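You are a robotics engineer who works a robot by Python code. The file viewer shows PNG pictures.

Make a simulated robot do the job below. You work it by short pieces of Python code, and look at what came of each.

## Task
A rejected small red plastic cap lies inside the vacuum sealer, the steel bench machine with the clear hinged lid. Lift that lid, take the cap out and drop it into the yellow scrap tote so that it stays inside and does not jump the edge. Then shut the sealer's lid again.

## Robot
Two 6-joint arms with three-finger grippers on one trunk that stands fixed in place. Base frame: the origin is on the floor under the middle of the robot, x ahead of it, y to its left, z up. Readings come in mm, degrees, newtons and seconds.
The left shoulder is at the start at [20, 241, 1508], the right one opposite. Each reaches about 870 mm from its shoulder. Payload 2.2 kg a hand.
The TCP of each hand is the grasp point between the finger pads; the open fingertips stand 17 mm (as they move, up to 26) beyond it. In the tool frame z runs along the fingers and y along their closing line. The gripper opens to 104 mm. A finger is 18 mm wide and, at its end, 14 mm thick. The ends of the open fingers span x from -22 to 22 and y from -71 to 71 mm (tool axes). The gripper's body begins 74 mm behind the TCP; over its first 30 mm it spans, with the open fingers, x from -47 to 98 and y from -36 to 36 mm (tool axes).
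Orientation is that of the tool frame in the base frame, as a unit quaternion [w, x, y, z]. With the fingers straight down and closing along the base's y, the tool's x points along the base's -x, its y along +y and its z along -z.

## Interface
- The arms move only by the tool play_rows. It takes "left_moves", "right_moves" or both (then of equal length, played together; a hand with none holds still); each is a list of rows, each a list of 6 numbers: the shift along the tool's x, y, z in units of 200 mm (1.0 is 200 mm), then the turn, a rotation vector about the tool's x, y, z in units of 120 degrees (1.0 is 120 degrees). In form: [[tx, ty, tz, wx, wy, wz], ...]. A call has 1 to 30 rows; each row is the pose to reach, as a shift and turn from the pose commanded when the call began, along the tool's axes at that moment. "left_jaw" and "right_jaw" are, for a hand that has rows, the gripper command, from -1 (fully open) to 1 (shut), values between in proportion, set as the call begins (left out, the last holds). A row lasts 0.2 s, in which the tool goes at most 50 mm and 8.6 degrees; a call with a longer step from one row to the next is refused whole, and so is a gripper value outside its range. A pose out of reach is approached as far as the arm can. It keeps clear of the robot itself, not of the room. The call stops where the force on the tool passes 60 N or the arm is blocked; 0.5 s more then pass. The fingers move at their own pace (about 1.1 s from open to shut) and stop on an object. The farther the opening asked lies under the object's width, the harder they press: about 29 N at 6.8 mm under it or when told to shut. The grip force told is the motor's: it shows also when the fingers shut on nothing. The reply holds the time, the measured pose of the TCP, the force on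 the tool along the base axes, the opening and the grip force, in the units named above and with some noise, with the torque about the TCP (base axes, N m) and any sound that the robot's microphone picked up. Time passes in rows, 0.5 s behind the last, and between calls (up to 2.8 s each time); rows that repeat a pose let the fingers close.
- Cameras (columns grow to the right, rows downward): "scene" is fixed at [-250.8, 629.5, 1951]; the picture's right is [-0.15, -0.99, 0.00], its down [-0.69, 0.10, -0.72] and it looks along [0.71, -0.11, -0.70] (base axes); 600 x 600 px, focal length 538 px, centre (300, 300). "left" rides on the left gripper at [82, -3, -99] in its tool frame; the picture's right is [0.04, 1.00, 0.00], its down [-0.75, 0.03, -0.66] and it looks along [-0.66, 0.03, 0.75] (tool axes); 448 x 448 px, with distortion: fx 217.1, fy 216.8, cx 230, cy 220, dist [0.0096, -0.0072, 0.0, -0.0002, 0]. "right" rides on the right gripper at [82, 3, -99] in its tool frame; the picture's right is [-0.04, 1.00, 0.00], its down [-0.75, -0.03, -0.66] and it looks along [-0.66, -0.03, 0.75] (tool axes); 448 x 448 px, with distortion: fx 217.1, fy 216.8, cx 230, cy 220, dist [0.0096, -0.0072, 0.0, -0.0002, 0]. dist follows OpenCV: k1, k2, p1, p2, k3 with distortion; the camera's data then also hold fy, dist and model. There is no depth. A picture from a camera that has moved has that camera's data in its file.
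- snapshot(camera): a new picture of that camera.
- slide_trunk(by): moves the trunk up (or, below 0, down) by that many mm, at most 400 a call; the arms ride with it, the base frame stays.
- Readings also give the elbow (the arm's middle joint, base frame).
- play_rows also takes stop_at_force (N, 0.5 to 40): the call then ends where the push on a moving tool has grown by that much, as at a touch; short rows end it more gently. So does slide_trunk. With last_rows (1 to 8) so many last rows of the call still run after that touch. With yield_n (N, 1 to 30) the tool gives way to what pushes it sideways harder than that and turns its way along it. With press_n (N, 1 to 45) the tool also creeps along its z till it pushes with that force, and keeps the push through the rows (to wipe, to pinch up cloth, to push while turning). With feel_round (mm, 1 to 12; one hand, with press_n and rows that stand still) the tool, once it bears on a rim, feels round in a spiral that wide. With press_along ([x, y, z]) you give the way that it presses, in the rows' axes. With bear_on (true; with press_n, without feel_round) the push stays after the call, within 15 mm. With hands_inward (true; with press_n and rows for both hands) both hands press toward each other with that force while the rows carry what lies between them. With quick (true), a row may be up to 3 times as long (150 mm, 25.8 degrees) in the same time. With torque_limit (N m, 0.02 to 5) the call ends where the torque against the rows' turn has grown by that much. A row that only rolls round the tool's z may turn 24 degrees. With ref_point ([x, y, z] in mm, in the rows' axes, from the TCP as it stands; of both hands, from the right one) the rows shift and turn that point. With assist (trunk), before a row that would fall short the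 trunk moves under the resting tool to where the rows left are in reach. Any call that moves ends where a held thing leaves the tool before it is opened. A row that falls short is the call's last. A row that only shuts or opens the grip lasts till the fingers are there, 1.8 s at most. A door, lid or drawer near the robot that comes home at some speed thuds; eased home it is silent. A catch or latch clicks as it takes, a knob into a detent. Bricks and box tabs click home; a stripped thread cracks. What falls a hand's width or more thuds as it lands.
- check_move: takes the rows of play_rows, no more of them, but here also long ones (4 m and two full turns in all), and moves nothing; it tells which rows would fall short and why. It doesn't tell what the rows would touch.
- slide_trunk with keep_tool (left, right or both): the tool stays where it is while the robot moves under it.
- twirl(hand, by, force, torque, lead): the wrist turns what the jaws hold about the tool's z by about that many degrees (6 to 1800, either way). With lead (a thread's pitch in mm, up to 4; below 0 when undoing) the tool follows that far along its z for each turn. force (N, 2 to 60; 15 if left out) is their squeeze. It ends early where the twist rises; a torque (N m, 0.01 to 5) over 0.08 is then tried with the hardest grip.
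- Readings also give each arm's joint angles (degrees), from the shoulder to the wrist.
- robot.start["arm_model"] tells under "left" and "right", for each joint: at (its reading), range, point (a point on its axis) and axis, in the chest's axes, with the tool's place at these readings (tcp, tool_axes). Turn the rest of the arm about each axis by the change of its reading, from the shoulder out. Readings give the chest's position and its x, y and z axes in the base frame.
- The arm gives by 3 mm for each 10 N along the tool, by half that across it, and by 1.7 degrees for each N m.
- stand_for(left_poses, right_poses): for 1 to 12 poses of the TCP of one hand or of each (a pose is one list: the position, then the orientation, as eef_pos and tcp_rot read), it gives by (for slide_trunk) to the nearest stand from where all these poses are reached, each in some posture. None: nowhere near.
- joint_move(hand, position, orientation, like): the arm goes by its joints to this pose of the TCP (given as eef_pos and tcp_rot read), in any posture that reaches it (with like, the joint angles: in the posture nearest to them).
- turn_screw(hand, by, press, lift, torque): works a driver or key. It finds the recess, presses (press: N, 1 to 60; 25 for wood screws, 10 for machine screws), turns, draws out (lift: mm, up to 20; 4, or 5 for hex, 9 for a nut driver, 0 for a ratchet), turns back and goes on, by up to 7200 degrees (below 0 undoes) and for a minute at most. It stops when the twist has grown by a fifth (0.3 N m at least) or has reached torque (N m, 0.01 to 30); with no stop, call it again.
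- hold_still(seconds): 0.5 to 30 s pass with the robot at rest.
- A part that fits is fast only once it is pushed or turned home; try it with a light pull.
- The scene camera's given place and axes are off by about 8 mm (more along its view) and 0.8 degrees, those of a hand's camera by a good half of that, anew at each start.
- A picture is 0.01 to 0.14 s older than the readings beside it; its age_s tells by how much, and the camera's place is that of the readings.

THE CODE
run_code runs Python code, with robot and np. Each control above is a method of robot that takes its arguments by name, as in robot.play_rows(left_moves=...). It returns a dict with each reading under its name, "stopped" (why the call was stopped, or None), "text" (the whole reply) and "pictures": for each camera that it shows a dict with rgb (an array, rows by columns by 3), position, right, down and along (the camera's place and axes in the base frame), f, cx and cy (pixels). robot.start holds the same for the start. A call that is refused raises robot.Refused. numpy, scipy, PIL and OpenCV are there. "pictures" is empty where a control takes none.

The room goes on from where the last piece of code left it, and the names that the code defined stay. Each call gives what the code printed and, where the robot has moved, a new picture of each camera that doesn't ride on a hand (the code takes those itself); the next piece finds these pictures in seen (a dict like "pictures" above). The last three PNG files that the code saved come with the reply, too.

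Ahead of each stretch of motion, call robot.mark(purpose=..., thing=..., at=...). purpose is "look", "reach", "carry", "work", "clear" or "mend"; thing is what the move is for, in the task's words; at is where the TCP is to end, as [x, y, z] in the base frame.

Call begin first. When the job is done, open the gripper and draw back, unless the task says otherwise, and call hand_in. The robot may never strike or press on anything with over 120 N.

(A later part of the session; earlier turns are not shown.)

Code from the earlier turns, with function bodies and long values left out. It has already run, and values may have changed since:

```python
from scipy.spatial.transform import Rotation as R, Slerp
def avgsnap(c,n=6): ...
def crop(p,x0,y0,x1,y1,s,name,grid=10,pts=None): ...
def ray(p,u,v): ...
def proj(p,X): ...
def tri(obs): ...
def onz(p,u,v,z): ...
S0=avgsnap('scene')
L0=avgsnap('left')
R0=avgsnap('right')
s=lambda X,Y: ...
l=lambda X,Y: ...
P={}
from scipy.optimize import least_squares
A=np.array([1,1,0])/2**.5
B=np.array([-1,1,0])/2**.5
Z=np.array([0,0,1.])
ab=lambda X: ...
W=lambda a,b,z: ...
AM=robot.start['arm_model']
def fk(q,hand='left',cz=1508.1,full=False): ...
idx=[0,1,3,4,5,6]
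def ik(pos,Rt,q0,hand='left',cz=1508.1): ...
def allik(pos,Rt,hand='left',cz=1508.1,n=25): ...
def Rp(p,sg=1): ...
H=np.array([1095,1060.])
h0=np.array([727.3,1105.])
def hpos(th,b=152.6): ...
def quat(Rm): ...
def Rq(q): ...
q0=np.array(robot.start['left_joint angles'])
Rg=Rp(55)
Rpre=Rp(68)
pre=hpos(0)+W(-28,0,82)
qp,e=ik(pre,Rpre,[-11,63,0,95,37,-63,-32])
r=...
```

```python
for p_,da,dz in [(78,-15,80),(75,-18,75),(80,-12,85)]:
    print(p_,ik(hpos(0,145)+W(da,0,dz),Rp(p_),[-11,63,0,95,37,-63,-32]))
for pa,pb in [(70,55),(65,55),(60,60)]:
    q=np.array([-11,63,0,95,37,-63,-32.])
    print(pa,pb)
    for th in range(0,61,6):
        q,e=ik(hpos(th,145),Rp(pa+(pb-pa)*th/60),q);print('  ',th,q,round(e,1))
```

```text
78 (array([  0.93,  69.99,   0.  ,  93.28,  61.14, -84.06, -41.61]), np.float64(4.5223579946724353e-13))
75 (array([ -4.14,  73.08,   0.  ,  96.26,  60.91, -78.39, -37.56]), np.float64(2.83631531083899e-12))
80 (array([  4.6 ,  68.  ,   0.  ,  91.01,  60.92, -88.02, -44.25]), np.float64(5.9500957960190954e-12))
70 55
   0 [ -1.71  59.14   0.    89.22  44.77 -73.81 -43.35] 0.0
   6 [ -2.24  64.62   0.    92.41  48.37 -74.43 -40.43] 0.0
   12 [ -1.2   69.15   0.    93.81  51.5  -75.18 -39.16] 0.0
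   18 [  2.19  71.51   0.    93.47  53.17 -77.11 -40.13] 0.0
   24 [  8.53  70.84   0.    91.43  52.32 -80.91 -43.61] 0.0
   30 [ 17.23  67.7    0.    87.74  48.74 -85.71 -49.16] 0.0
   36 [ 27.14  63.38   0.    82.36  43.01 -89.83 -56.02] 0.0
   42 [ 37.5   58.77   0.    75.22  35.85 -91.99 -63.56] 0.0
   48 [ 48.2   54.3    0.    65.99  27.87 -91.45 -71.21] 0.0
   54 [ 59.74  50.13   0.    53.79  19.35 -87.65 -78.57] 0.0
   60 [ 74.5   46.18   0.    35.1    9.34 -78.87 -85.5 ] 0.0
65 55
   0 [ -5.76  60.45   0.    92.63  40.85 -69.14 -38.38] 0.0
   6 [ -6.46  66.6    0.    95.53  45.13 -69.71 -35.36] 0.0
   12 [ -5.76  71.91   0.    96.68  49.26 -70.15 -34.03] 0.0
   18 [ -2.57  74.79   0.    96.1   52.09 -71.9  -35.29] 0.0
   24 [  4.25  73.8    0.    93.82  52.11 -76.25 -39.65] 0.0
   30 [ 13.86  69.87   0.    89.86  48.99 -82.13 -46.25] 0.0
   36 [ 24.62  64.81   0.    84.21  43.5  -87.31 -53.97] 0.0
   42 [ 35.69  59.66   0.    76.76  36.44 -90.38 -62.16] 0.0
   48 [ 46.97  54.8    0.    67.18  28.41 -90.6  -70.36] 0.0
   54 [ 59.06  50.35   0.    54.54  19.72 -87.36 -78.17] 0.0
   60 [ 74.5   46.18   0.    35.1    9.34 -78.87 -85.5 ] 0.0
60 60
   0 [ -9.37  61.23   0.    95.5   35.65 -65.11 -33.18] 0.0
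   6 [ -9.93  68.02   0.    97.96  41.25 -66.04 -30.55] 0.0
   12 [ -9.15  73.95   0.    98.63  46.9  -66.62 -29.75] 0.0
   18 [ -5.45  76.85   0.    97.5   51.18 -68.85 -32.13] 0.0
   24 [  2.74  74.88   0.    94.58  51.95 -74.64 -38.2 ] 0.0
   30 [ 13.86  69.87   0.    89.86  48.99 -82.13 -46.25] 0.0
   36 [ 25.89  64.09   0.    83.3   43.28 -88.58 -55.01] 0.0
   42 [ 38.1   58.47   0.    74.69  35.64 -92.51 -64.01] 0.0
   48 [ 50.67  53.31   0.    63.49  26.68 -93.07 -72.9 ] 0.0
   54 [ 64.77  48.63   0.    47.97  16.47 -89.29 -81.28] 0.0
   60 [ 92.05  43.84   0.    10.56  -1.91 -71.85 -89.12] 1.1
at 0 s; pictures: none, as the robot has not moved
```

```python
fl=lambda v:[float(x) for x in v]
Rpre=Rp(75);pre=hpos(0,148)+W(-18,0,75)
qp,e=ik(pre,Rpre,[-11,63,0,95,37,-63,-32]);print(pre,qp,e)
assert e<1
robot.mark(purpose='reach',thing="handle of the sealer's lid",at=fl(hpos(0,148)))
r=robot.joint_move(hand='left',position=fl(pre),orientation=quat(Rpre),like=fl(qp))
print(r['text'])
L1=avgsnap('left')
crop(L1,0,0,448,448,2,'a.png',20,pts=[proj(L1,P[k]) for k in ['footL','footR','barL','barR','cap','FR','gasketFR','green']])
```

```text
[ 396.9  606.2 1180. ] [ -5.42  74.42   0.    96.28  62.03 -77.03 -37.2 ] 1.3459132983282229e-13
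time_s: 3.3
left_eef_pos: [396.0, 606.9, 1181.0]
left_tcp_rot: [0.052, 0.378, 0.917, 0.12]
left_ft_force: [-0.1, -0.4, -0.6]
left_wrist_torque: [-0.01, 0.01, 0.01]
left_width: 103.8
left_finger_force: 0.1
left_joint angles: [-6.6, 75.9, 0.0, 96.6, 63.4, -75.6, -36.5]
left_elbow: [37.9, 574.3, 1423.9]
right_eef_pos: [515.6, -240.5, 1115.3]
right_tcp_rot: [0.0, 0.001, 1.0, -0.001]
right_ft_force: [0.3, -1.5, 1.0]
right_wrist_torque: [-0.02, -0.02, -0.02]
right_width: 103.9
right_finger_force: 0.1
right_joint angles: [29.4, 0.0, 0.0, 85.4, 0.0, -114.8, 0.0]
right_elbow: [215.6, -240.2, 1224.3]
trunk travel left (down, up): [-700.0, 42.0]
chest position: [-0.4, 0.1, 1507.9]
chest axes: [[1.0, 0.0, -0.0007], [0.0, 1.0, -0.0001], [0.0007, 0.0001, 1.0]]
at 3 s; pictures: scene, a.png
```

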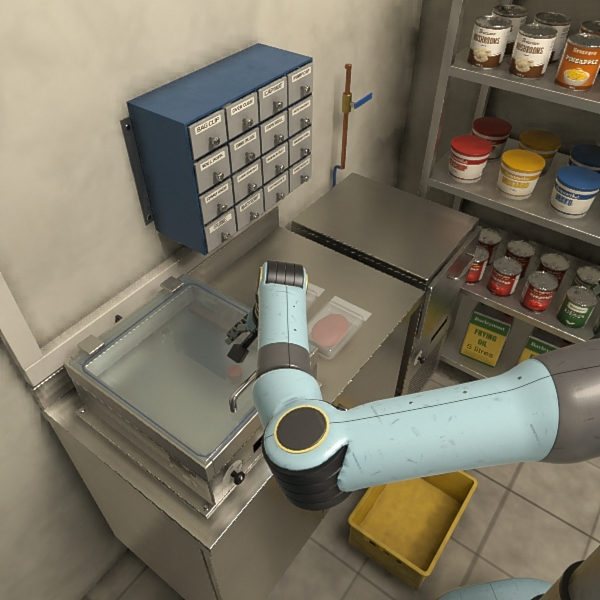

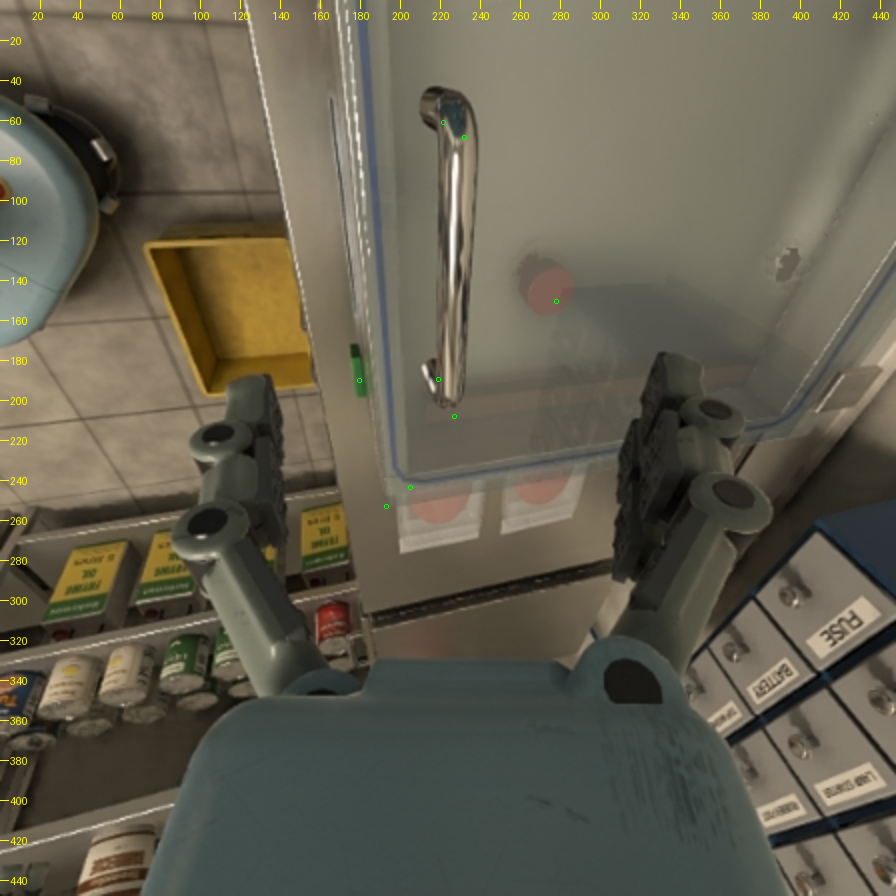

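```python
crop(L1,150,30,310,270,5,'a.png',10)
crop(L1,320,100,448,260,7,'b.png',10)
crop(L1,50,90,170,210,7,'c.png',10)
```

```text
at 3 s; pictures: a.png, b.png, c.png
```

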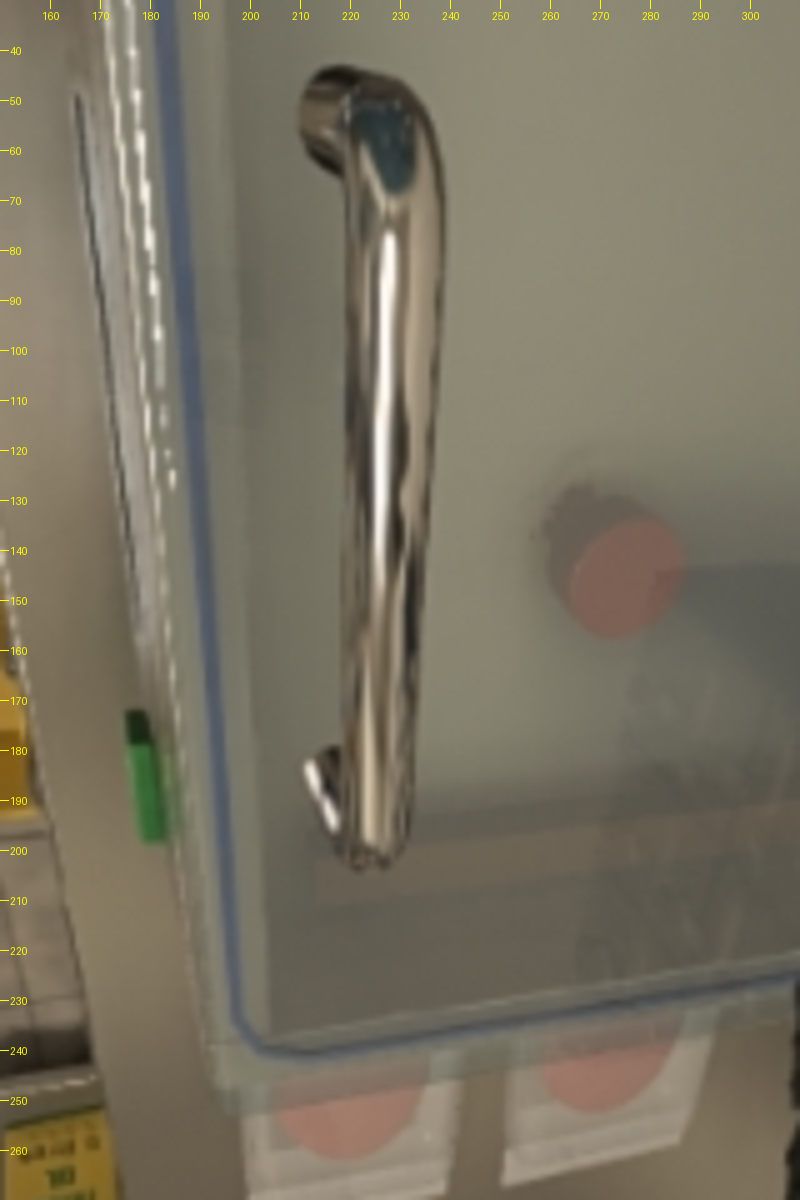

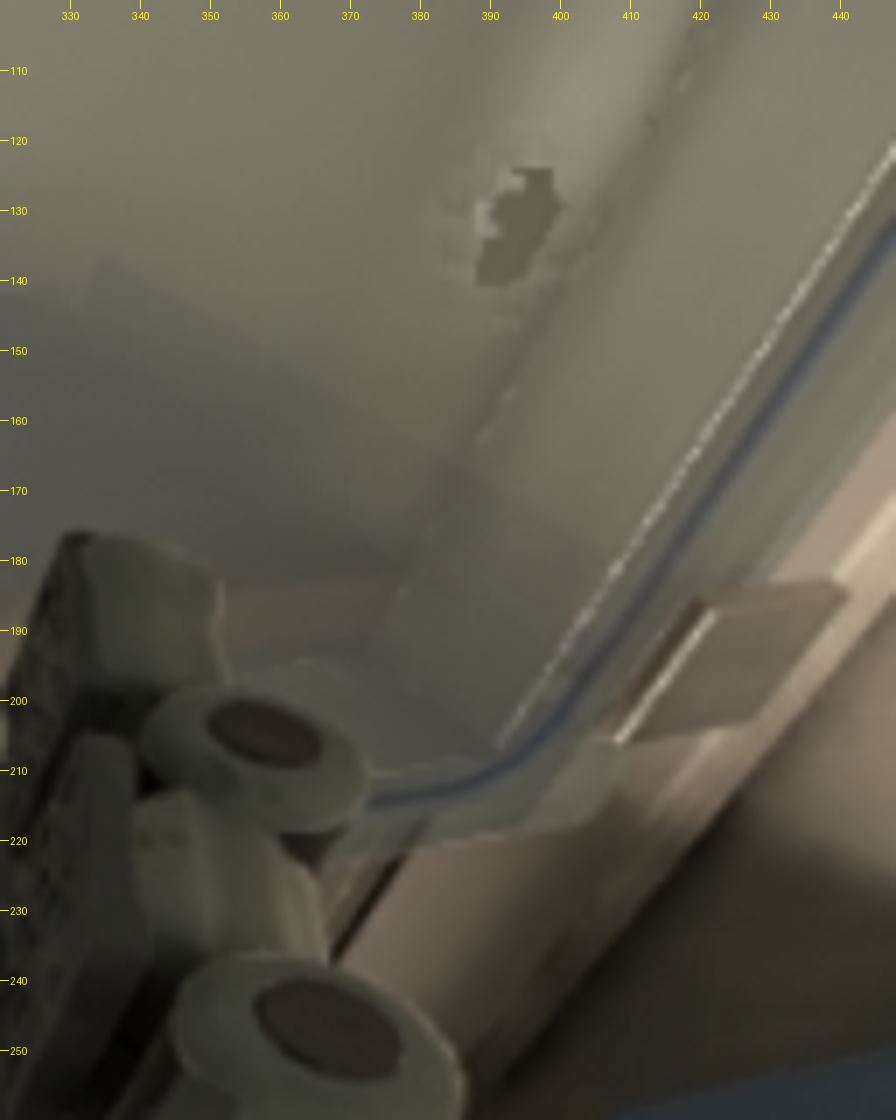

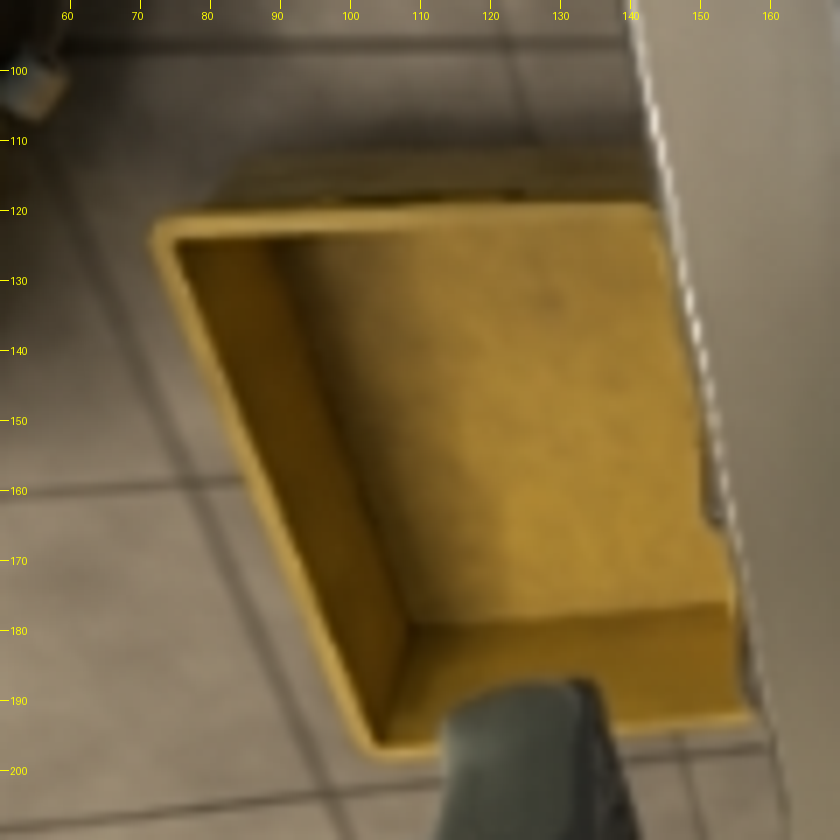

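```python
crop(L1,300,240,448,448,5,'a.png',10)
crop(S0,170,40,330,270,5,'b.png',10)
crop(L0,210,240,410,400,5,'c.png',10)
```

```text
at 3 s; pictures: a.png, b.png, c.png
```

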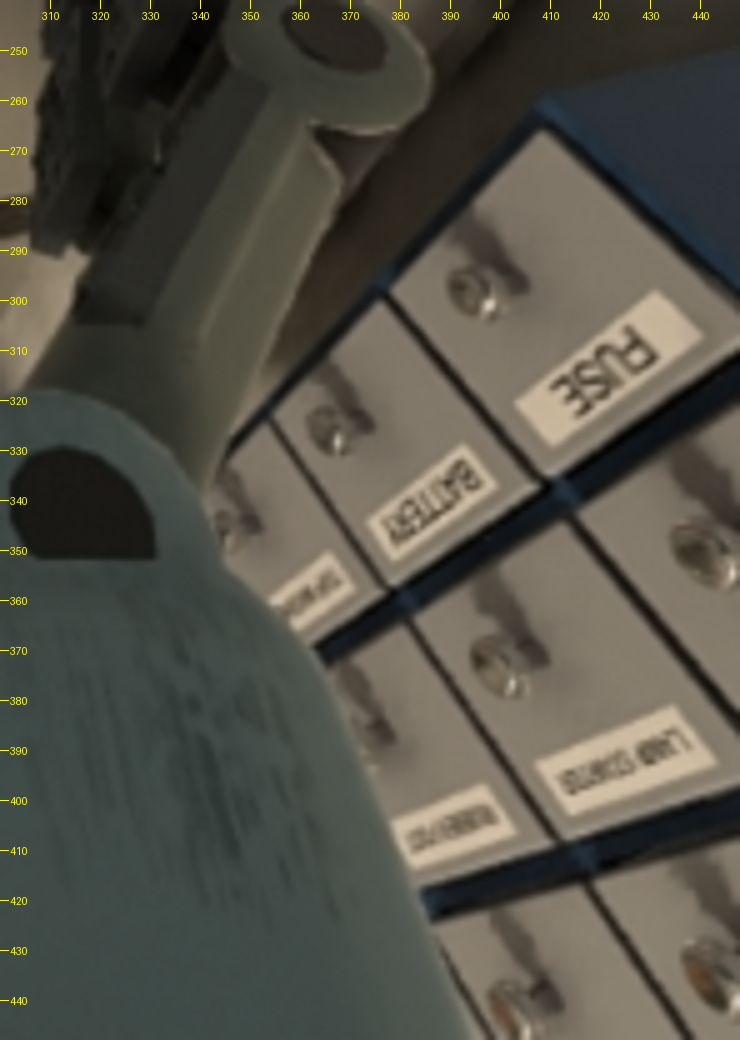

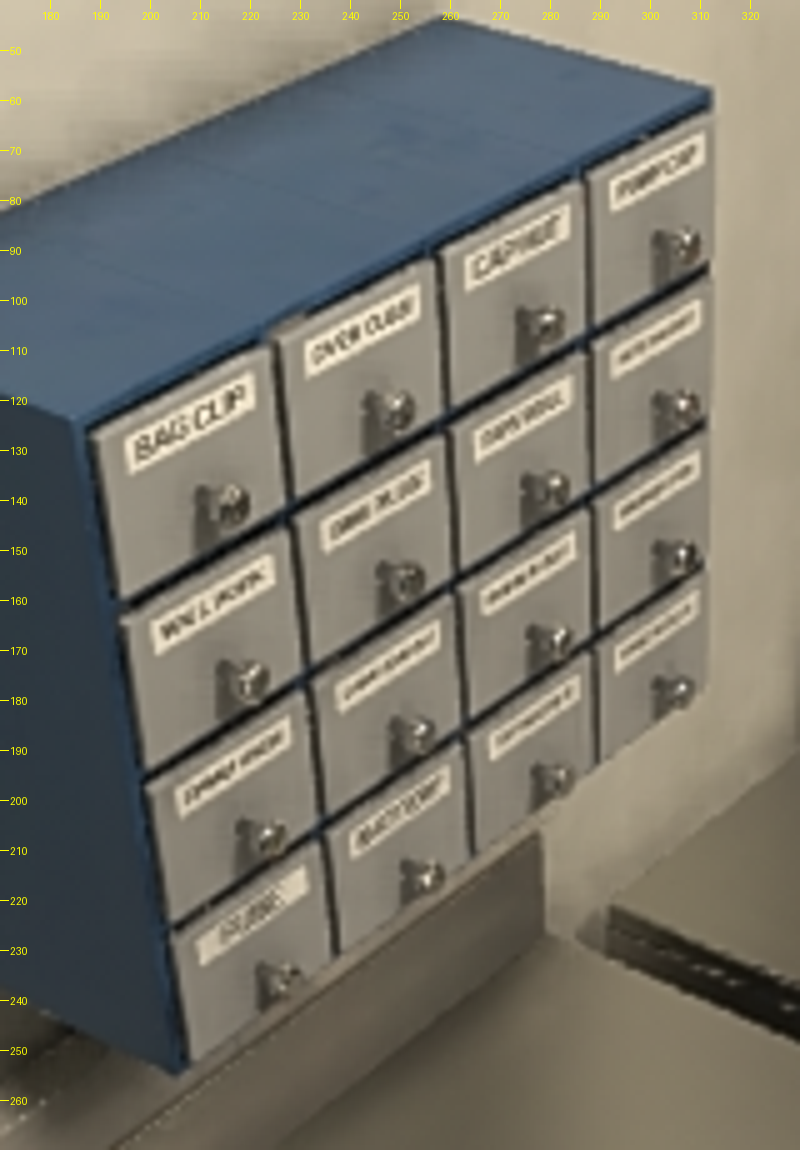

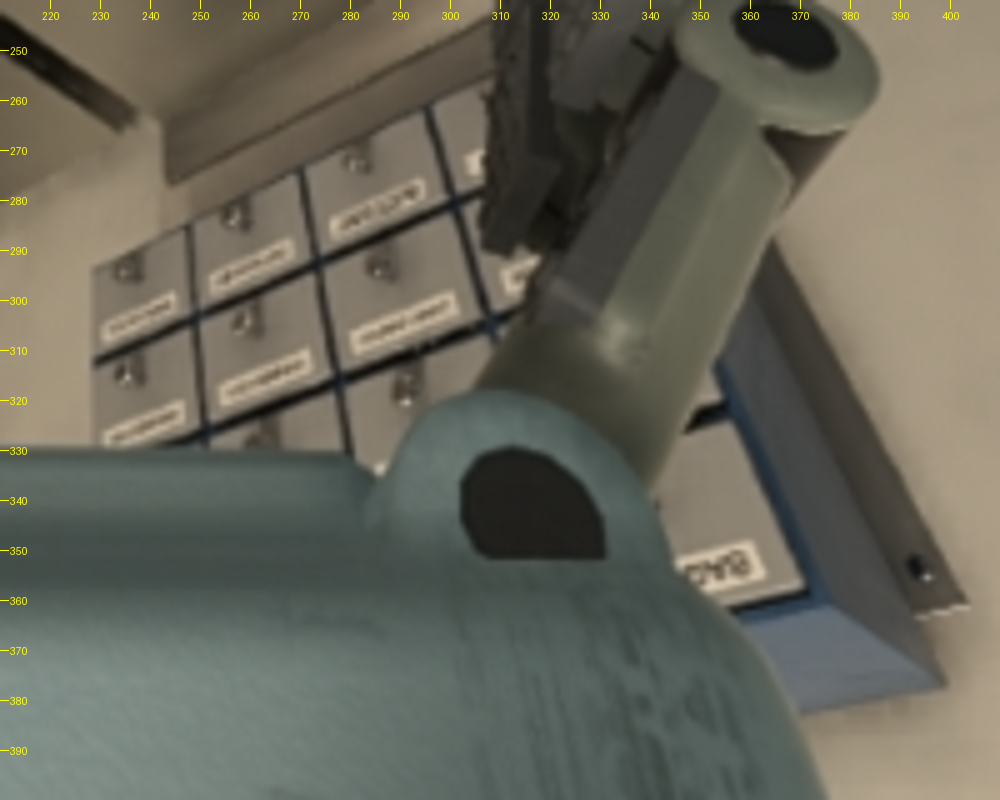

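```python
L0['Rt']=Rq(robot.start['left_tcp_rot']);L1['Rt']=Rq(r['left_tcp_rot'])
S0['cam']='s';L0['cam']='l';L1['cam']='l'
m=lambda X,Y:(L1,150+X/5,30+Y/5); m2=lambda X,Y:(L1,320+X/7,100+Y/7); m3=lambda X,Y:(L1,50+X/7,90+Y/7); m4=lambda X,Y:(L1,300+X/5,240+Y/5)
s2=lambda X,Y:(S0,X/5,200+Y/5); s3=lambda X,Y:(S0,320+X/5,400+Y/5); s4=lambda X,Y:(S0,170+X/5,40+Y/5)
l3=lambda X,Y:(L0,80+X/5,Y/5); l4=lambda X,Y:(L0,210+X/5,240+Y/5)
F={'footL':[s(734,598),l(568,450),m(343,120)],'footR':[s(889,443),l(339,621),m(335,778)],'cap':[s(738,442),l(422,677),m(628,578)],
'FL':[s(622,828),l(795,168)],'hingeL':[s(163,338),l(905,853)],'stop':[s(272,233),l(692,968)],
'hR1':[s2(920,418),m2(618,744)],'hR2':[s2(800,425),m2(850,592)],'hR3':[s2(862,458),m2(713,612)],'hR4':[s2(858,380),m2(752,722)],
'knob':[s(757,872),l(537,208)],'plateFL':[s(628,1030),l(665,108)],'plateFR':[s(1087,498),l(52,622)],
'green':[s(1030,527),l(148,572),m(146,790)],
'cornerBR':[s2(958,428),m2(497,748)],
'ti1':[s3(430,210),l3(509,660)],'ti2':[s3(770,410),l3(331,490),m3(378,745)],'ti3':[s3(527,858),l3(530,222),m3(175,240)],'ti4':[s3(160,598),l3(710,442)],
'x11':[s4(322,835),m4(563,495),l4(455,202)],'x12':[s4(464,730),m4(403,600),l4(318,264)],'x21':[s4(305,678),m4(582,858),l4(490,322)],
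'cabBL':[s4(178,1076),m4(543,98)],'cabTL':[s4(78,422),l4(822,604)],'lab':[s4(391,665),m4(626,762),l4(405,323)],'lab2':[s4(400,811),m4(432,505),l4(377,209)],
'x22':[s4(455,585),m4(430,903),l4(338,380)]}
def corr(p,x):
    d=x[:6] if p['cam']=='s' else x[6:12]
    C=np.c_[p['right'],p['down'],p['along']]
    C2=C@R.from_rotvec(np.radians(d[3:])).as_matrix()
    q=dict(p);q['position']=p['position']+C@d[:3];q['right'],q['down'],q['along']=C2.T
    return q
def bundle(F):
    ks=list(F);X0=np.array([tri(F[k])[0] for k in ks])
    def res(x):
        out=list(x[:12]/np.array([6,6,10,.6,.6,.6,3,3,4,.35,.35,.35]));cache={}
        for i,k in enumerate(ks):
            for p,u,v in F[k]:
                if id(p) not in cache: cache[id(p)]=corr(p,x)
                out+=list((proj(cache[id(p)],x[12+3*i:15+3*i])-[u,v])/0.6)
        return np.array(out)
    sol=least_squares(res,np.r_[np.zeros(12),X0.ravel()],loss='soft_l1')
    x=sol.x;Q={k:x[12+3*i:15+3*i] for i,k in enumerate(ks)}
    print(x[:12])
    for k in ks: print(k,ab(Q[k]),[np.round(np.linalg.norm(proj(corr(p,x),Q[k])-[u,v]),1).item() for p,u,v in F[k]])
    return x[:12],Q
cx,Q=bundle(F)
# bar axis: intersect planes of its centre line
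def plane(o1,o2):
    p=corr(o1[0],cx);o,d1=ray(p,*o1[1:]);_,d2=ray(p,*o2[1:]);n=np.cross(d1,d2);n/=np.linalg.norm(n);return n,n@o
pl=[plane(m(395,260),m(379,740)),plane(s(760,522),s(860,420)),plane(l(400,618),l(560,500))]
for b in [110,155,200]:
    M=np.array([n for n,_ in pl]+[B*10]);y=np.array([d for _,d in pl]+[b*10]);X=np.linalg.lstsq(M,y,rcond=None)[0];print(ab(X),M@X-y)
c1=corr(L1,cx)
o,d1=ray(c1,*m(345,400)[1:]);_,d2=ray(c1,*m(438,400)[1:]);print('bar dia',np.linalg.norm(onz(c1,*m(391,400)[1:],X[2])-o)*np.arccos(d1@d2))
print('cap dia',np.linalg.norm(onz(c1,*m(570,590)[1:],Q['cap'][2])-onz(c1,*m(686,565)[1:],Q['cap'][2])),np.linalg.norm(onz(c1,*m(642,518)[1:],Q['cap'][2])-onz(c1,*m(614,639)[1:],Q['cap'][2])))
```

```text
[-0.03  2.91 -3.84 -0.32 -0.12 -0.08  0.21 -2.07 -1.4   0.32  0.24  0.05]
footL [ 727.49  220.34 1064.55] [0.1, 0.2, 0.1]
footR [ 726.89  100.   1064.14] [0.3, 0.3, 0.0]
cap [ 820.22  119.4  1011.28] [0.7, 0.3, 0.3]
FL [ 692.75  337.21 1050.95] [0.1, 0.2]
hingeL [1087.46  279.36 1065.48] [0.1, 0.2]
stop [1162.71  160.65 1002.97] [0.4, 0.8]
hR1 [1062.7    20.9  1068.29] [0.2, 0.1]
hR2 [1107.28   58.13 1066.87] [0.2, 0.1]
hR3 [1066.74   56.71 1066.03] [0.1, 0.0]
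hR4 [1107.84   19.77 1067.51] [0.2, 0.1]
knob [671.8  280.51 945.09] [0.3, 0.4]
plateFL [693.41 362.89 886.76] [0.5, 0.8]
plateFR [693.83 -43.87 886.13] [0.5, 0.9]
green [686.48  28.58 945.85] [0.5, 0.7, 0.7]
cornerBR [1065.89   -1.36 1042.22] [0.4, 0.3]
ti1 [ 577.5  -452.85  188.11] [0.1, 0.1]
ti2 [ 311.96 -456.61  184.03] [0.2, 0.4, 0.2]
ti3 [311.89 -92.51 177.42] [0.1, 0.6, 0.3]
ti4 [582.01 -92.88 181.94] [0.3, 0.6]
x11 [1025.31 -138.33 1218.83] [0.6, 0.4, 0.6]
x12 [1028.36 -248.37 1217.88] [0.3, 0.2, 0.0]
x21 [ 995.75 -156.7  1304.09] [15.0, 22.7, 10.0]
cabBL [1033.51  -35.43 1134.02] [0.2, 0.1]
cabTL [1031.36  -35.14 1464.16] [0.1, 0.1]
lab [1025.05 -193.55 1282.06] [0.8, 0.3, 0.2]
lab2 [1024.84 -194.09 1200.73] [0.1, 0.1, 0.1]
x22 [1009.42 -239.74 1307.6 ] [3.6, 27.9, 0.7]
[ 726.83  110.   1101.91] [-0.07  0.62  0.56  0.  ]
[ 726.99  155.   1100.94] [-0.06  0.55  0.49  0.  ]
[ 727.15  200.   1099.97] [-0.05  0.47  0.42  0.  ]
bar dia 14.160243133832141
cap dia 33.79314591913131 33.62980409305219
at 3 s; pictures: none, as the robot has not moved
```

```python
F.pop('x21');F.pop('x22')
import io,contextlib
with contextlib.redirect_stdout(io.StringIO()): cx,Q=bundle(F)
print(cx,[ (k,ab(Q[k])) for k in ['footL','footR','cap','hR2','hR4','hingeL']])
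pl=[plane(m(395,260),m(379,740)),plane(s(760,522),s(860,420)),plane(l(400,618),l(560,500))]
M=np.array([n for n,_ in pl]+[B*10]);y=np.array([d for _,d in pl]+[1580]);bar=np.linalg.lstsq(M,y,rcond=None)[0];print(ab(bar))
assert np.linalg.norm(ab(bar)-[727,158,1101])<3
cmd=[pre.copy(),Rpre.copy()]
def rows_for(poses):
    p0,R0_=cmd
    return [fl(np.r_[R0_.T@(p-p0)/200,np.degrees(R.from_matrix(R0_.T@Rm).as_rotvec())/120]) for p,Rm in poses]
def show(r):
    Rm=Rq(r['left_tcp_rot'])
    print('t',r['time_s'],'stopped',r['stopped'],'| abz',ab(np.array(r['left_eef_pos'])),'cmd',ab(cmd[0]),'rot err',np.degrees(R.from_matrix(cmd[1].T@Rm).as_rotvec()),'| F abz',ab(np.array(r['left_ft_force'])),'T',ab(np.array(r['left_wrist_torque'])),'| w',r['left_width'],r['left_finger_force'],'q',r['left_joint angles'],'chest',r['chest position'])
    for ln in r['text'].split('\n'):
        if not ln.startswith(('left_','right_','time_s','chest','trunk travel')): print('   >>',ln)
def play(poses,jaw=None,**kw):
    global last
    if jaw is not None: kw['left_jaw']=float(jaw)
    r=robot.play_rows(left_moves=rows_for(poses),**kw);last=r
    if r['stopped']: cmd[:]=[np.array(r['left_eef_pos']),Rq(r['left_tcp_rot'])]
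    else: cmd[:]=[poses[-1][0].copy(),poses[-1][1].copy()]
    show(r);return r
def line(p0,R0_,p1,R1,ts):
    sl=Slerp([0,1],R.from_matrix([R0_,R1]));return [(p0+(p1-p0)*t,sl(min(1,max(0,t))).as_matrix()) for t in ts]
ease=lambda n:[(1-np.cos(np.pi*i/n))/2 for i in range(1,n+1)]
jw=lambda w:1-2*w/104
Rg=Rp(68);g=bar-4*Rg[:,2]
r=play(line(cmd[0],cmd[1],g,Rg,ease(7)),jaw=jw(36))
L2=avgsnap('left',3);L2['cam']='l'
crop(L2,100,40,360,340,3,'a.png',20,pts=[proj(corr(L2,cx),np.array(r['left_eef_pos']))])
if not r['stopped'] and np.linalg.norm(r['left_ft_force'])<5:
    r=play([(g,Rg)],jaw=1)
    L3=avgsnap('left',3);L3['cam']='l';crop(L3,100,40,360,340,3,'b.png',20)
```

```text
[-0.25  1.22 -1.03 -0.32 -0.13 -0.13  0.81 -0.87 -0.55  0.32  0.23  0.06] [('footL', array([ 727.67,  219.07, 1066.84])), ('footR', array([ 727.17,   99.52, 1066.15])), ('cap', array([ 820.05,  118.71, 1013.32])), ('hR2', array([1108.66,   56.34, 1066.72])), ('hR4', array([1109.26,   17.92, 1067.34])), ('hingeL', array([1087.1 ,  278.19, 1067.03]))]
[ 726.81  158.   1104.02]
Traceback (most recent call last):
  File "code12", line 8, in <module>
    assert np.linalg.norm(ab(bar)-[727,158,1101])<3
           ^^^^^^^^^^^^^^^^^^^^^^^^^^^^^^^^^^^^^^^^
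AssertionError
at 3 s; pictures: none, as the robot has not moved
```

```python
bar=W(727,158,1103.5)
cmd=[pre.copy(),Rpre.copy()]
def rows_for(poses):
    p0,R0_=cmd
    return [fl(np.r_[R0_.T@(p-p0)/200,np.degrees(R.from_matrix(R0_.T@Rm).as_rotvec())/120]) for p,Rm in poses]
def show(r):
    Rm=Rq(r['left_tcp_rot'])
    print('t',r['time_s'],'stopped',r['stopped'],'| abz',ab(np.array(r['left_eef_pos'])),'cmd',ab(cmd[0]),'rot err',np.degrees(R.from_matrix(cmd[1].T@Rm).as_rotvec()),'| F abz',ab(np.array(r['left_ft_force'])),'T',ab(np.array(r['left_wrist_torque'])),'| w',r['left_width'],r['left_finger_force'],'q',r['left_joint angles'],'chest',r['chest position'])
    for ln in r['text'].split('\n'):
        if not ln.startswith(('left_','right_','time_s','chest','trunk travel')): print('   >>',ln)
def play(poses,jaw=None,**kw):
    global last
    if jaw is not None: kw['left_jaw']=float(jaw)
    r=robot.play_rows(left_moves=rows_for(poses),**kw);last=r
    if r['stopped']: cmd[:]=[np.array(r['left_eef_pos']),Rq(r['left_tcp_rot'])]
    else: cmd[:]=[poses[-1][0].copy(),poses[-1][1].copy()]
    show(r);return r
def line(p0,R0_,p1,R1,ts):
    sl=Slerp([0,1],R.from_matrix([R0_,R1]));return [(p0+(p1-p0)*t,sl(min(1,max(0,t))).as_matrix()) for t in ts]
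ease=lambda n:[(1-np.cos(np.pi*i/n))/2 for i in range(1,n+1)]
jw=lambda w:1-2*w/104
Rg=Rp(68);g=bar-2*Rg[:,2]
r=play(line(cmd[0],cmd[1],g,Rg,ease(7)),jaw=jw(36))
L2=avgsnap('left',3);L2['cam']='l'
crop(L2,100,40,360,340,3,'a.png',20,pts=[proj(corr(L2,cx),np.array(r['left_eef_pos']))])
if not r['stopped'] and np.linalg.norm(r['left_ft_force'])<5:
    r=play([(g,Rg)],jaw=1)
    L3=avgsnap('left',3);L3['cam']='l';crop(L3,100,40,360,340,3,'b.png',20)
```

```text
t 4.9 stopped None | abz [ 726.76  157.54 1105.6 ] cmd [ 726.25  158.   1105.35] rot err [ 0.1  -0.16  0.  ] | F abz [-0.07 -1.34  0.  ] T [-0.01 -0.    0.01] | w 35.6 0.1 q [-6.9, 63.4, 0.0, 91.1, 46.7, -68.7, -40.0] chest [-0.3, 0.3, 1507.9]
   >> left joints allow a turn about the tool's z of: [130.0, -210.0]
t 5.9 stopped None | abz [ 726.41  156.77 1106.7 ] cmd [ 726.25  158.   1105.35] rot err [ 0.1  -0.18  0.11] | F abz [ 0.64 -1.06 -0.2 ] T [-0.06  0.01 -0.06] | w 7.2 29.0 q [-6.9, 63.4, 0.0, 91.2, 46.7, -68.7, -39.9] chest [0.1, 0.2, 1507.9]
   >> left joints allow a turn about the tool's z of: [130.0, -210.0]
at 6 s; pictures: scene, a.png, b.png
```

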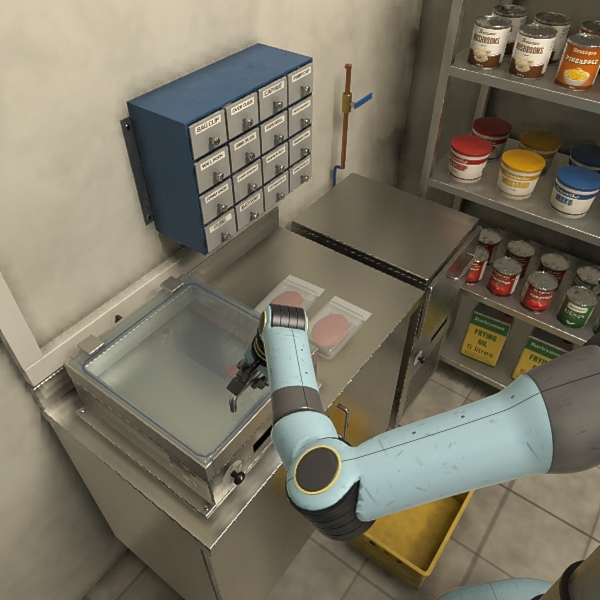

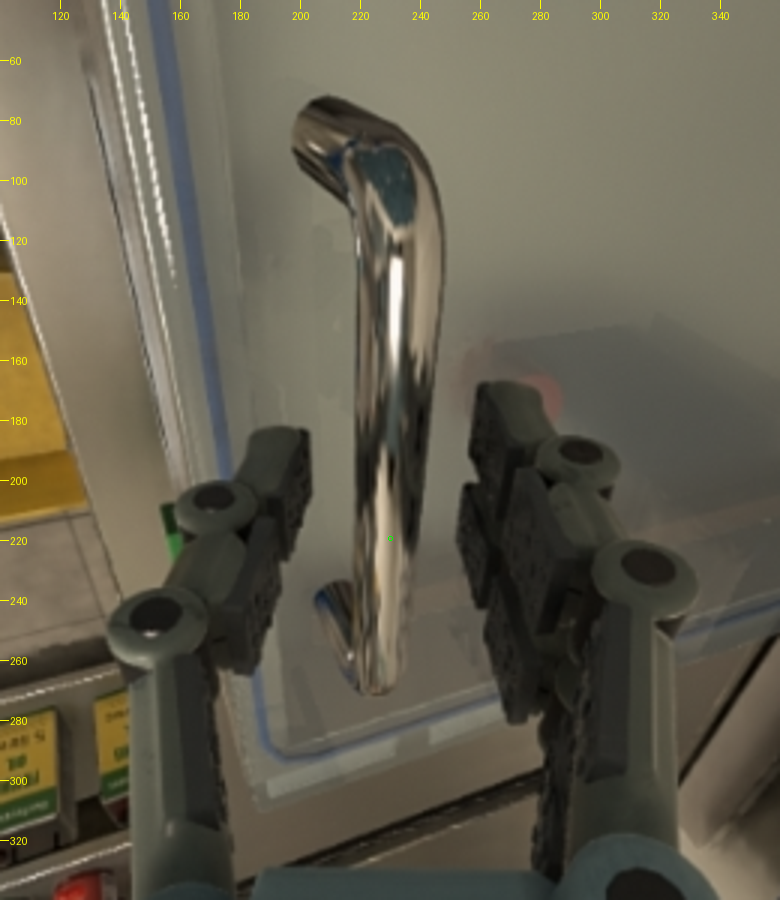

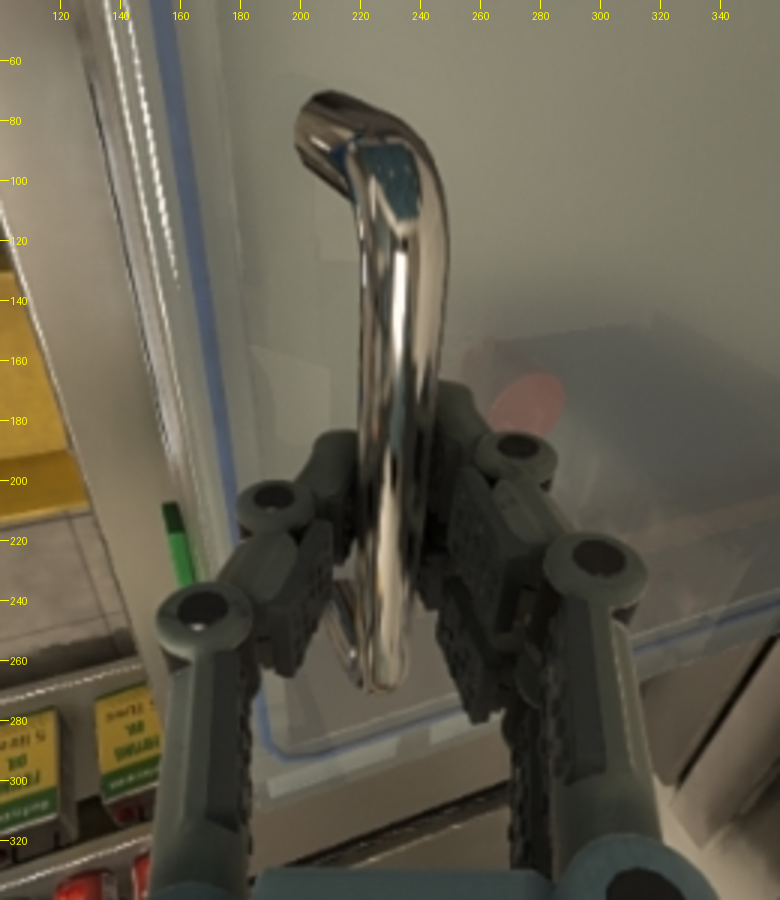

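```python
H=np.array([1097,1058.]);h0=np.array([727,1103.5])
pit=lambda th:68-13*th/60
def lidpose(th,dr=0):
    Rm=Rp(pit(th));p=hpos(th,158);rad=p-W(H[0],158,H[1]);rad/=np.linalg.norm(rad)
    return (p-2*Rm[:,2]+dr*rad,Rm)
def lidF(r,th):
    rad=hpos(th,158)-W(H[0],158,H[1]);rad/=np.linalg.norm(rad);tan=np.cross(B,rad)
    f=np.array(r['left_ft_force']);print('radial out',round(f@rad,1),'tangential opening',round(f@tan,1),ab(tan));return f@rad,f@tan
robot.mark(purpose='work',thing="lid of the vacuum sealer",at=fl(lidpose(60)[0]))
r=play([lidpose(t) for t in [1,3,6.5,10.5,14.5,18.5,22.5,26,28]])
lidF(r,28)
L4=avgsnap('left',3);L4['cam']='l';crop(L4,0,0,448,448,2,'a.png',20)
```

```text
t 8.1 stopped None | abz [ 791.89  157.33 1271.9 ] cmd [ 790.73  158.   1273.64] rot err [ 0.41 -0.02  0.31] | F abz [ 2.33 -3.61 -4.8 ] T [ 0.06  0.08 -0.26] | w 10.4 24.5 q [7.8, 75.2, 0.0, 90.4, 55.6, -78.3, -44.3] chest [2.6, 1.2, 1507.7]
   >> left joints allow a turn about the tool's z of: [130.0, -210.0]
radial out -4.7 tangential opening -2.6 [0.57 0.   0.82]
at 8 s; pictures: scene, a.png
```

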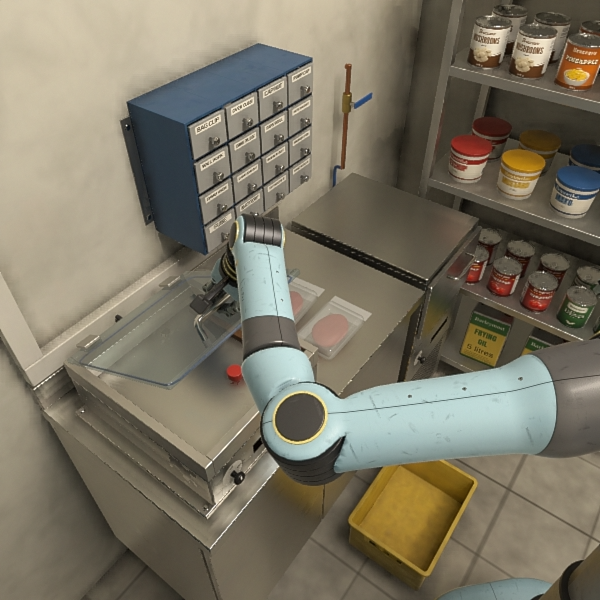

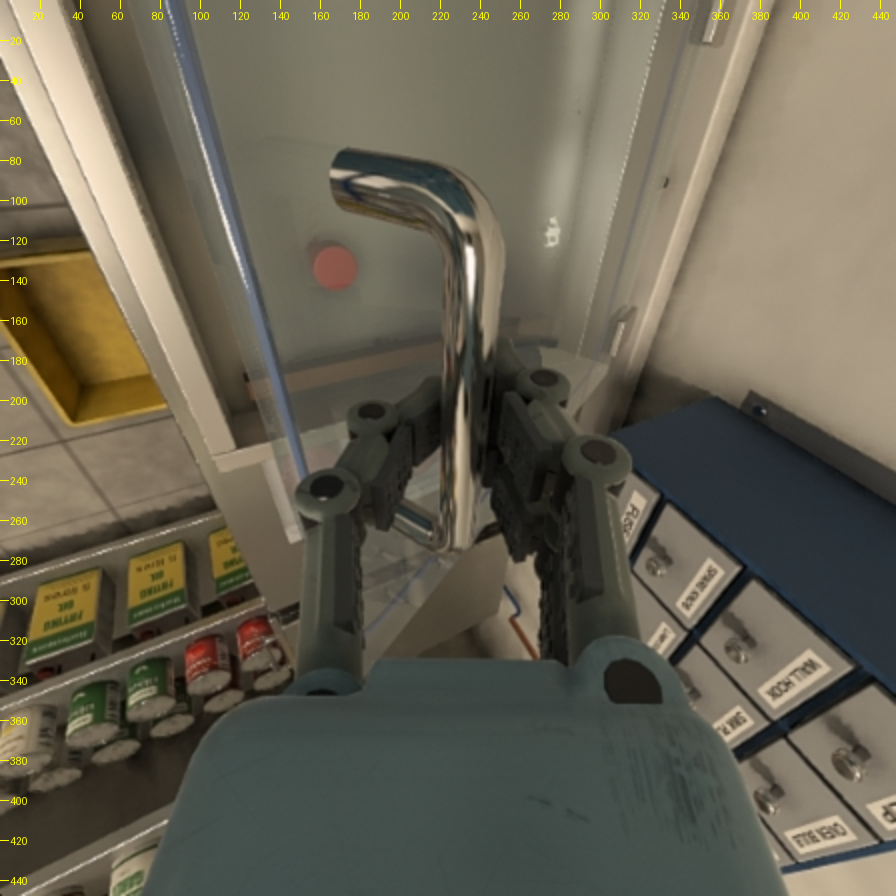

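```python
def intool(p,rr,u,v,x):
    c=corr(p,cx);o,d=ray(c,u,v);Rm=Rq(rr['left_tcp_rot']);o=Rm.T@(o-np.array(rr['left_eef_pos']));d=Rm.T@d
    return o+d*(x-o[0])/d[0]
r4=r
for nm,u,v,x in [('now knuckle2',160.5,243,11),('now k2 outer',147.5,246,9),('now knuckle3',186,206,10),('now prox outer',149,340,9),('now tip',213,189,9),
   ('w36 k2',152,245,11),('w36 k2 outer',135.5,249,9),('w36 k3',171,206,10),('w36 tip',202,183,9),('w36 tip outer',184,185,9),('open k2',103,260,11),('open k2 outer',86,266,9),('open tip',134,187,9),('open tip+',331,176,22)]:
    print(nm,intool(L4,r4,u,v,x))
for cz in [1508,1549]:
  for th in [45,50,52,54,56,58,60]:
    ok=[p for p in range(55,91,1) if ik(hpos(th,158)-2*Rp(p)[:,2],Rp(p),[50,50,0,50,20,-80,-70],cz=cz)[0][3]>12]
    print(cz,th,max(ok) if ok else None)
print(robot.hold_still.__doc__)
```

```text
now knuckle2 [ 11.   -31.39 -33.93]
now k2 outer [  9.   -37.39 -34.08]
now knuckle3 [ 10.   -24.61  -5.33]
now prox outer [  9.   -26.01 -72.85]
now tip [  9.   -11.06  14.04]
w36 k2 [ 11.   -34.73 -35.23]
w36 k2 outer [  9.   -42.01 -35.99]
w36 k3 [ 10.   -32.6   -5.74]
w36 tip [  9.   -18.42  20.62]
w36 tip outer [  9.   -29.33  17.51]
open k2 [ 11.   -51.81 -43.93]
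open k2 outer [  9.   -58.44 -45.54]
open tip [  9.   -58.74  13.31]
open tip+ [22.   57.15 11.62]
1508 45 83
1508 50 76
1508 52 73
1508 54 69
1508 56 66
1508 58 63
1508 60 59
1549 45 84
1549 50 77
1549 52 74
1549 54 70
1549 56 67
1549 58 64
1549 60 60
None
at 8 s; pictures: none, as the robot has not moved
```

```python
def pit(th): return 68-13*th/60 if th<=28 else (68-13*28/60)+(th-28)/(53-28)*(68-(68-13*28/60))
ths=[29.5,32.5,36,39.5,43,46.5,49.5,52,53]
poses=[lidpose(t,-1.5-2*(t-28)/25) for t in ths]
print(robot.check_move(left_moves=rows_for(poses))['text'])
robot.mark(purpose='work',thing="lid of the vacuum sealer",at=fl(poses[-1][0]))
r=play(poses);lidF(r,53);r5=r
L5=avgsnap('left',3);L5['cam']='l';crop(L5,0,0,448,448,2,'a.png',20)
```

```text
every row is in reach
t 10.3 stopped None | abz [ 911.39  158.6  1379.  ] cmd [ 911.67  158.   1379.7 ] rot err [ 0.14 -0.11  0.27] | F abz [-0.64 -0.21 -3.8 ] T [-0.01 -0.01 -0.05] | w 4.8 24.6 q [76.4, 47.1, 0.0, 32.4, 9.7, -90.8, -87.5] chest [-0.5, -0.1, 1508.8]
   >> left joints allow a turn about the tool's z of: [80.0, -260.0]
radial out -3.0 tangential opening -2.5 [0.87 0.   0.5 ]
at 10 s; pictures: scene, a.png
```

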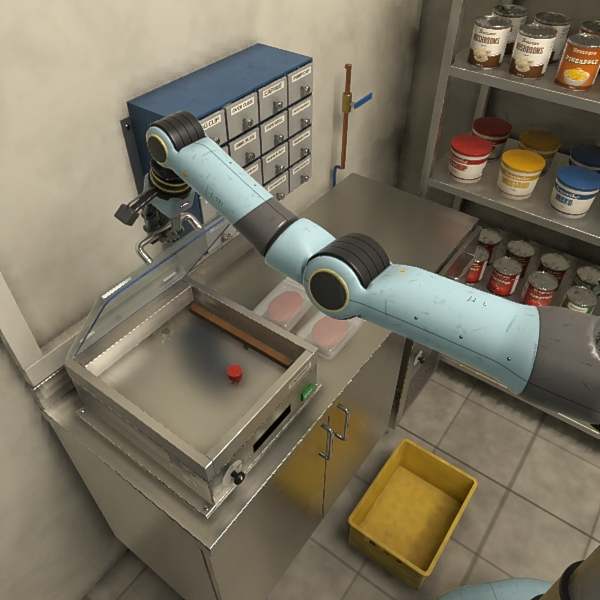

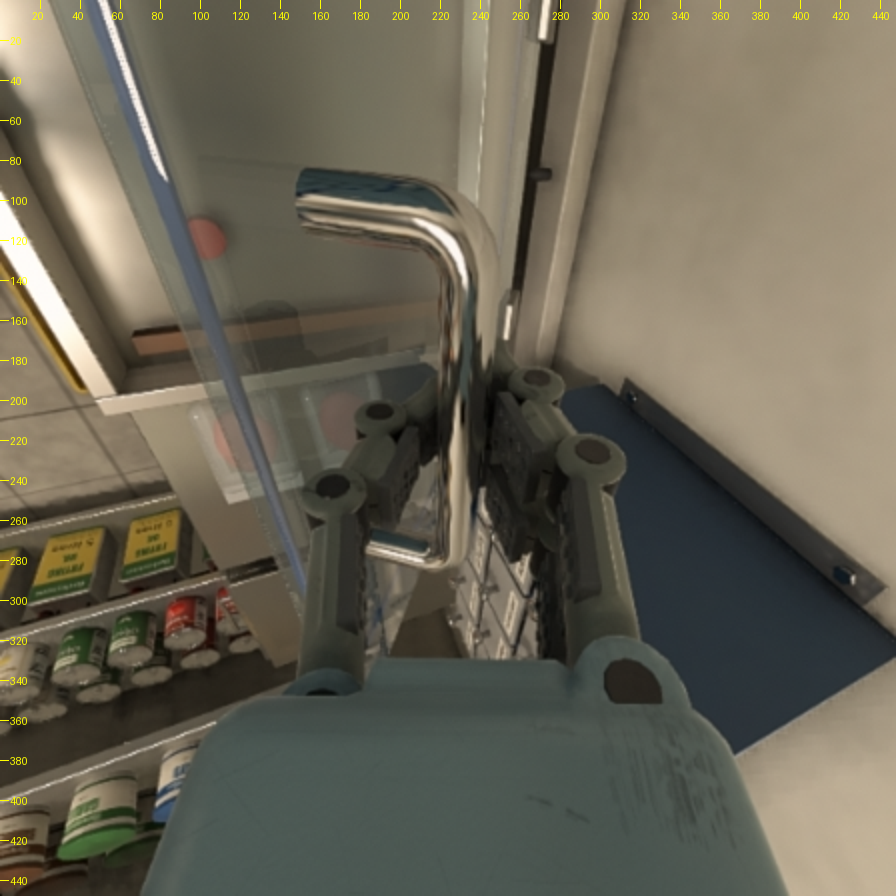

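```python
robot.mark(purpose='clear',thing="handle of the sealer's lid",at=fl(cmd[0]-65*cmd[1][:,2]))
r=play([(cmd[0],cmd[1])]*3,jaw=jw(32));lidF(r,53);r6=r
L6=avgsnap('left',3);L6['cam']='l';crop(L6,0,0,448,448,2,'a.png',20)
S6=avgsnap('scene');S6['cam']='s';crop(S6,50,180,330,480,4,'b.png',20)
crop(S6,210,350,260,400,16,'c.png',5)
```

```text
t 11.6 stopped None | abz [ 912.59  156.27 1380.3 ] cmd [ 911.67  158.   1379.7 ] rot err [ 0.14 -0.11  0.27] | F abz [-0.21  0.35  0.5 ] T [-0.02  0.02 -0.03] | w 32.0 0.0 q [76.7, 47.0, 0.0, 32.1, 9.5, -90.8, -87.5] chest [-0.4, -0.6, 1508.8]
   >> left joints allow a turn about the tool's z of: [80.0, -260.0]
radial out 0.5 tangential opening 0.1 [0.87 0.   0.5 ]
at 12 s; pictures: scene, a.png, b.png, c.png
```

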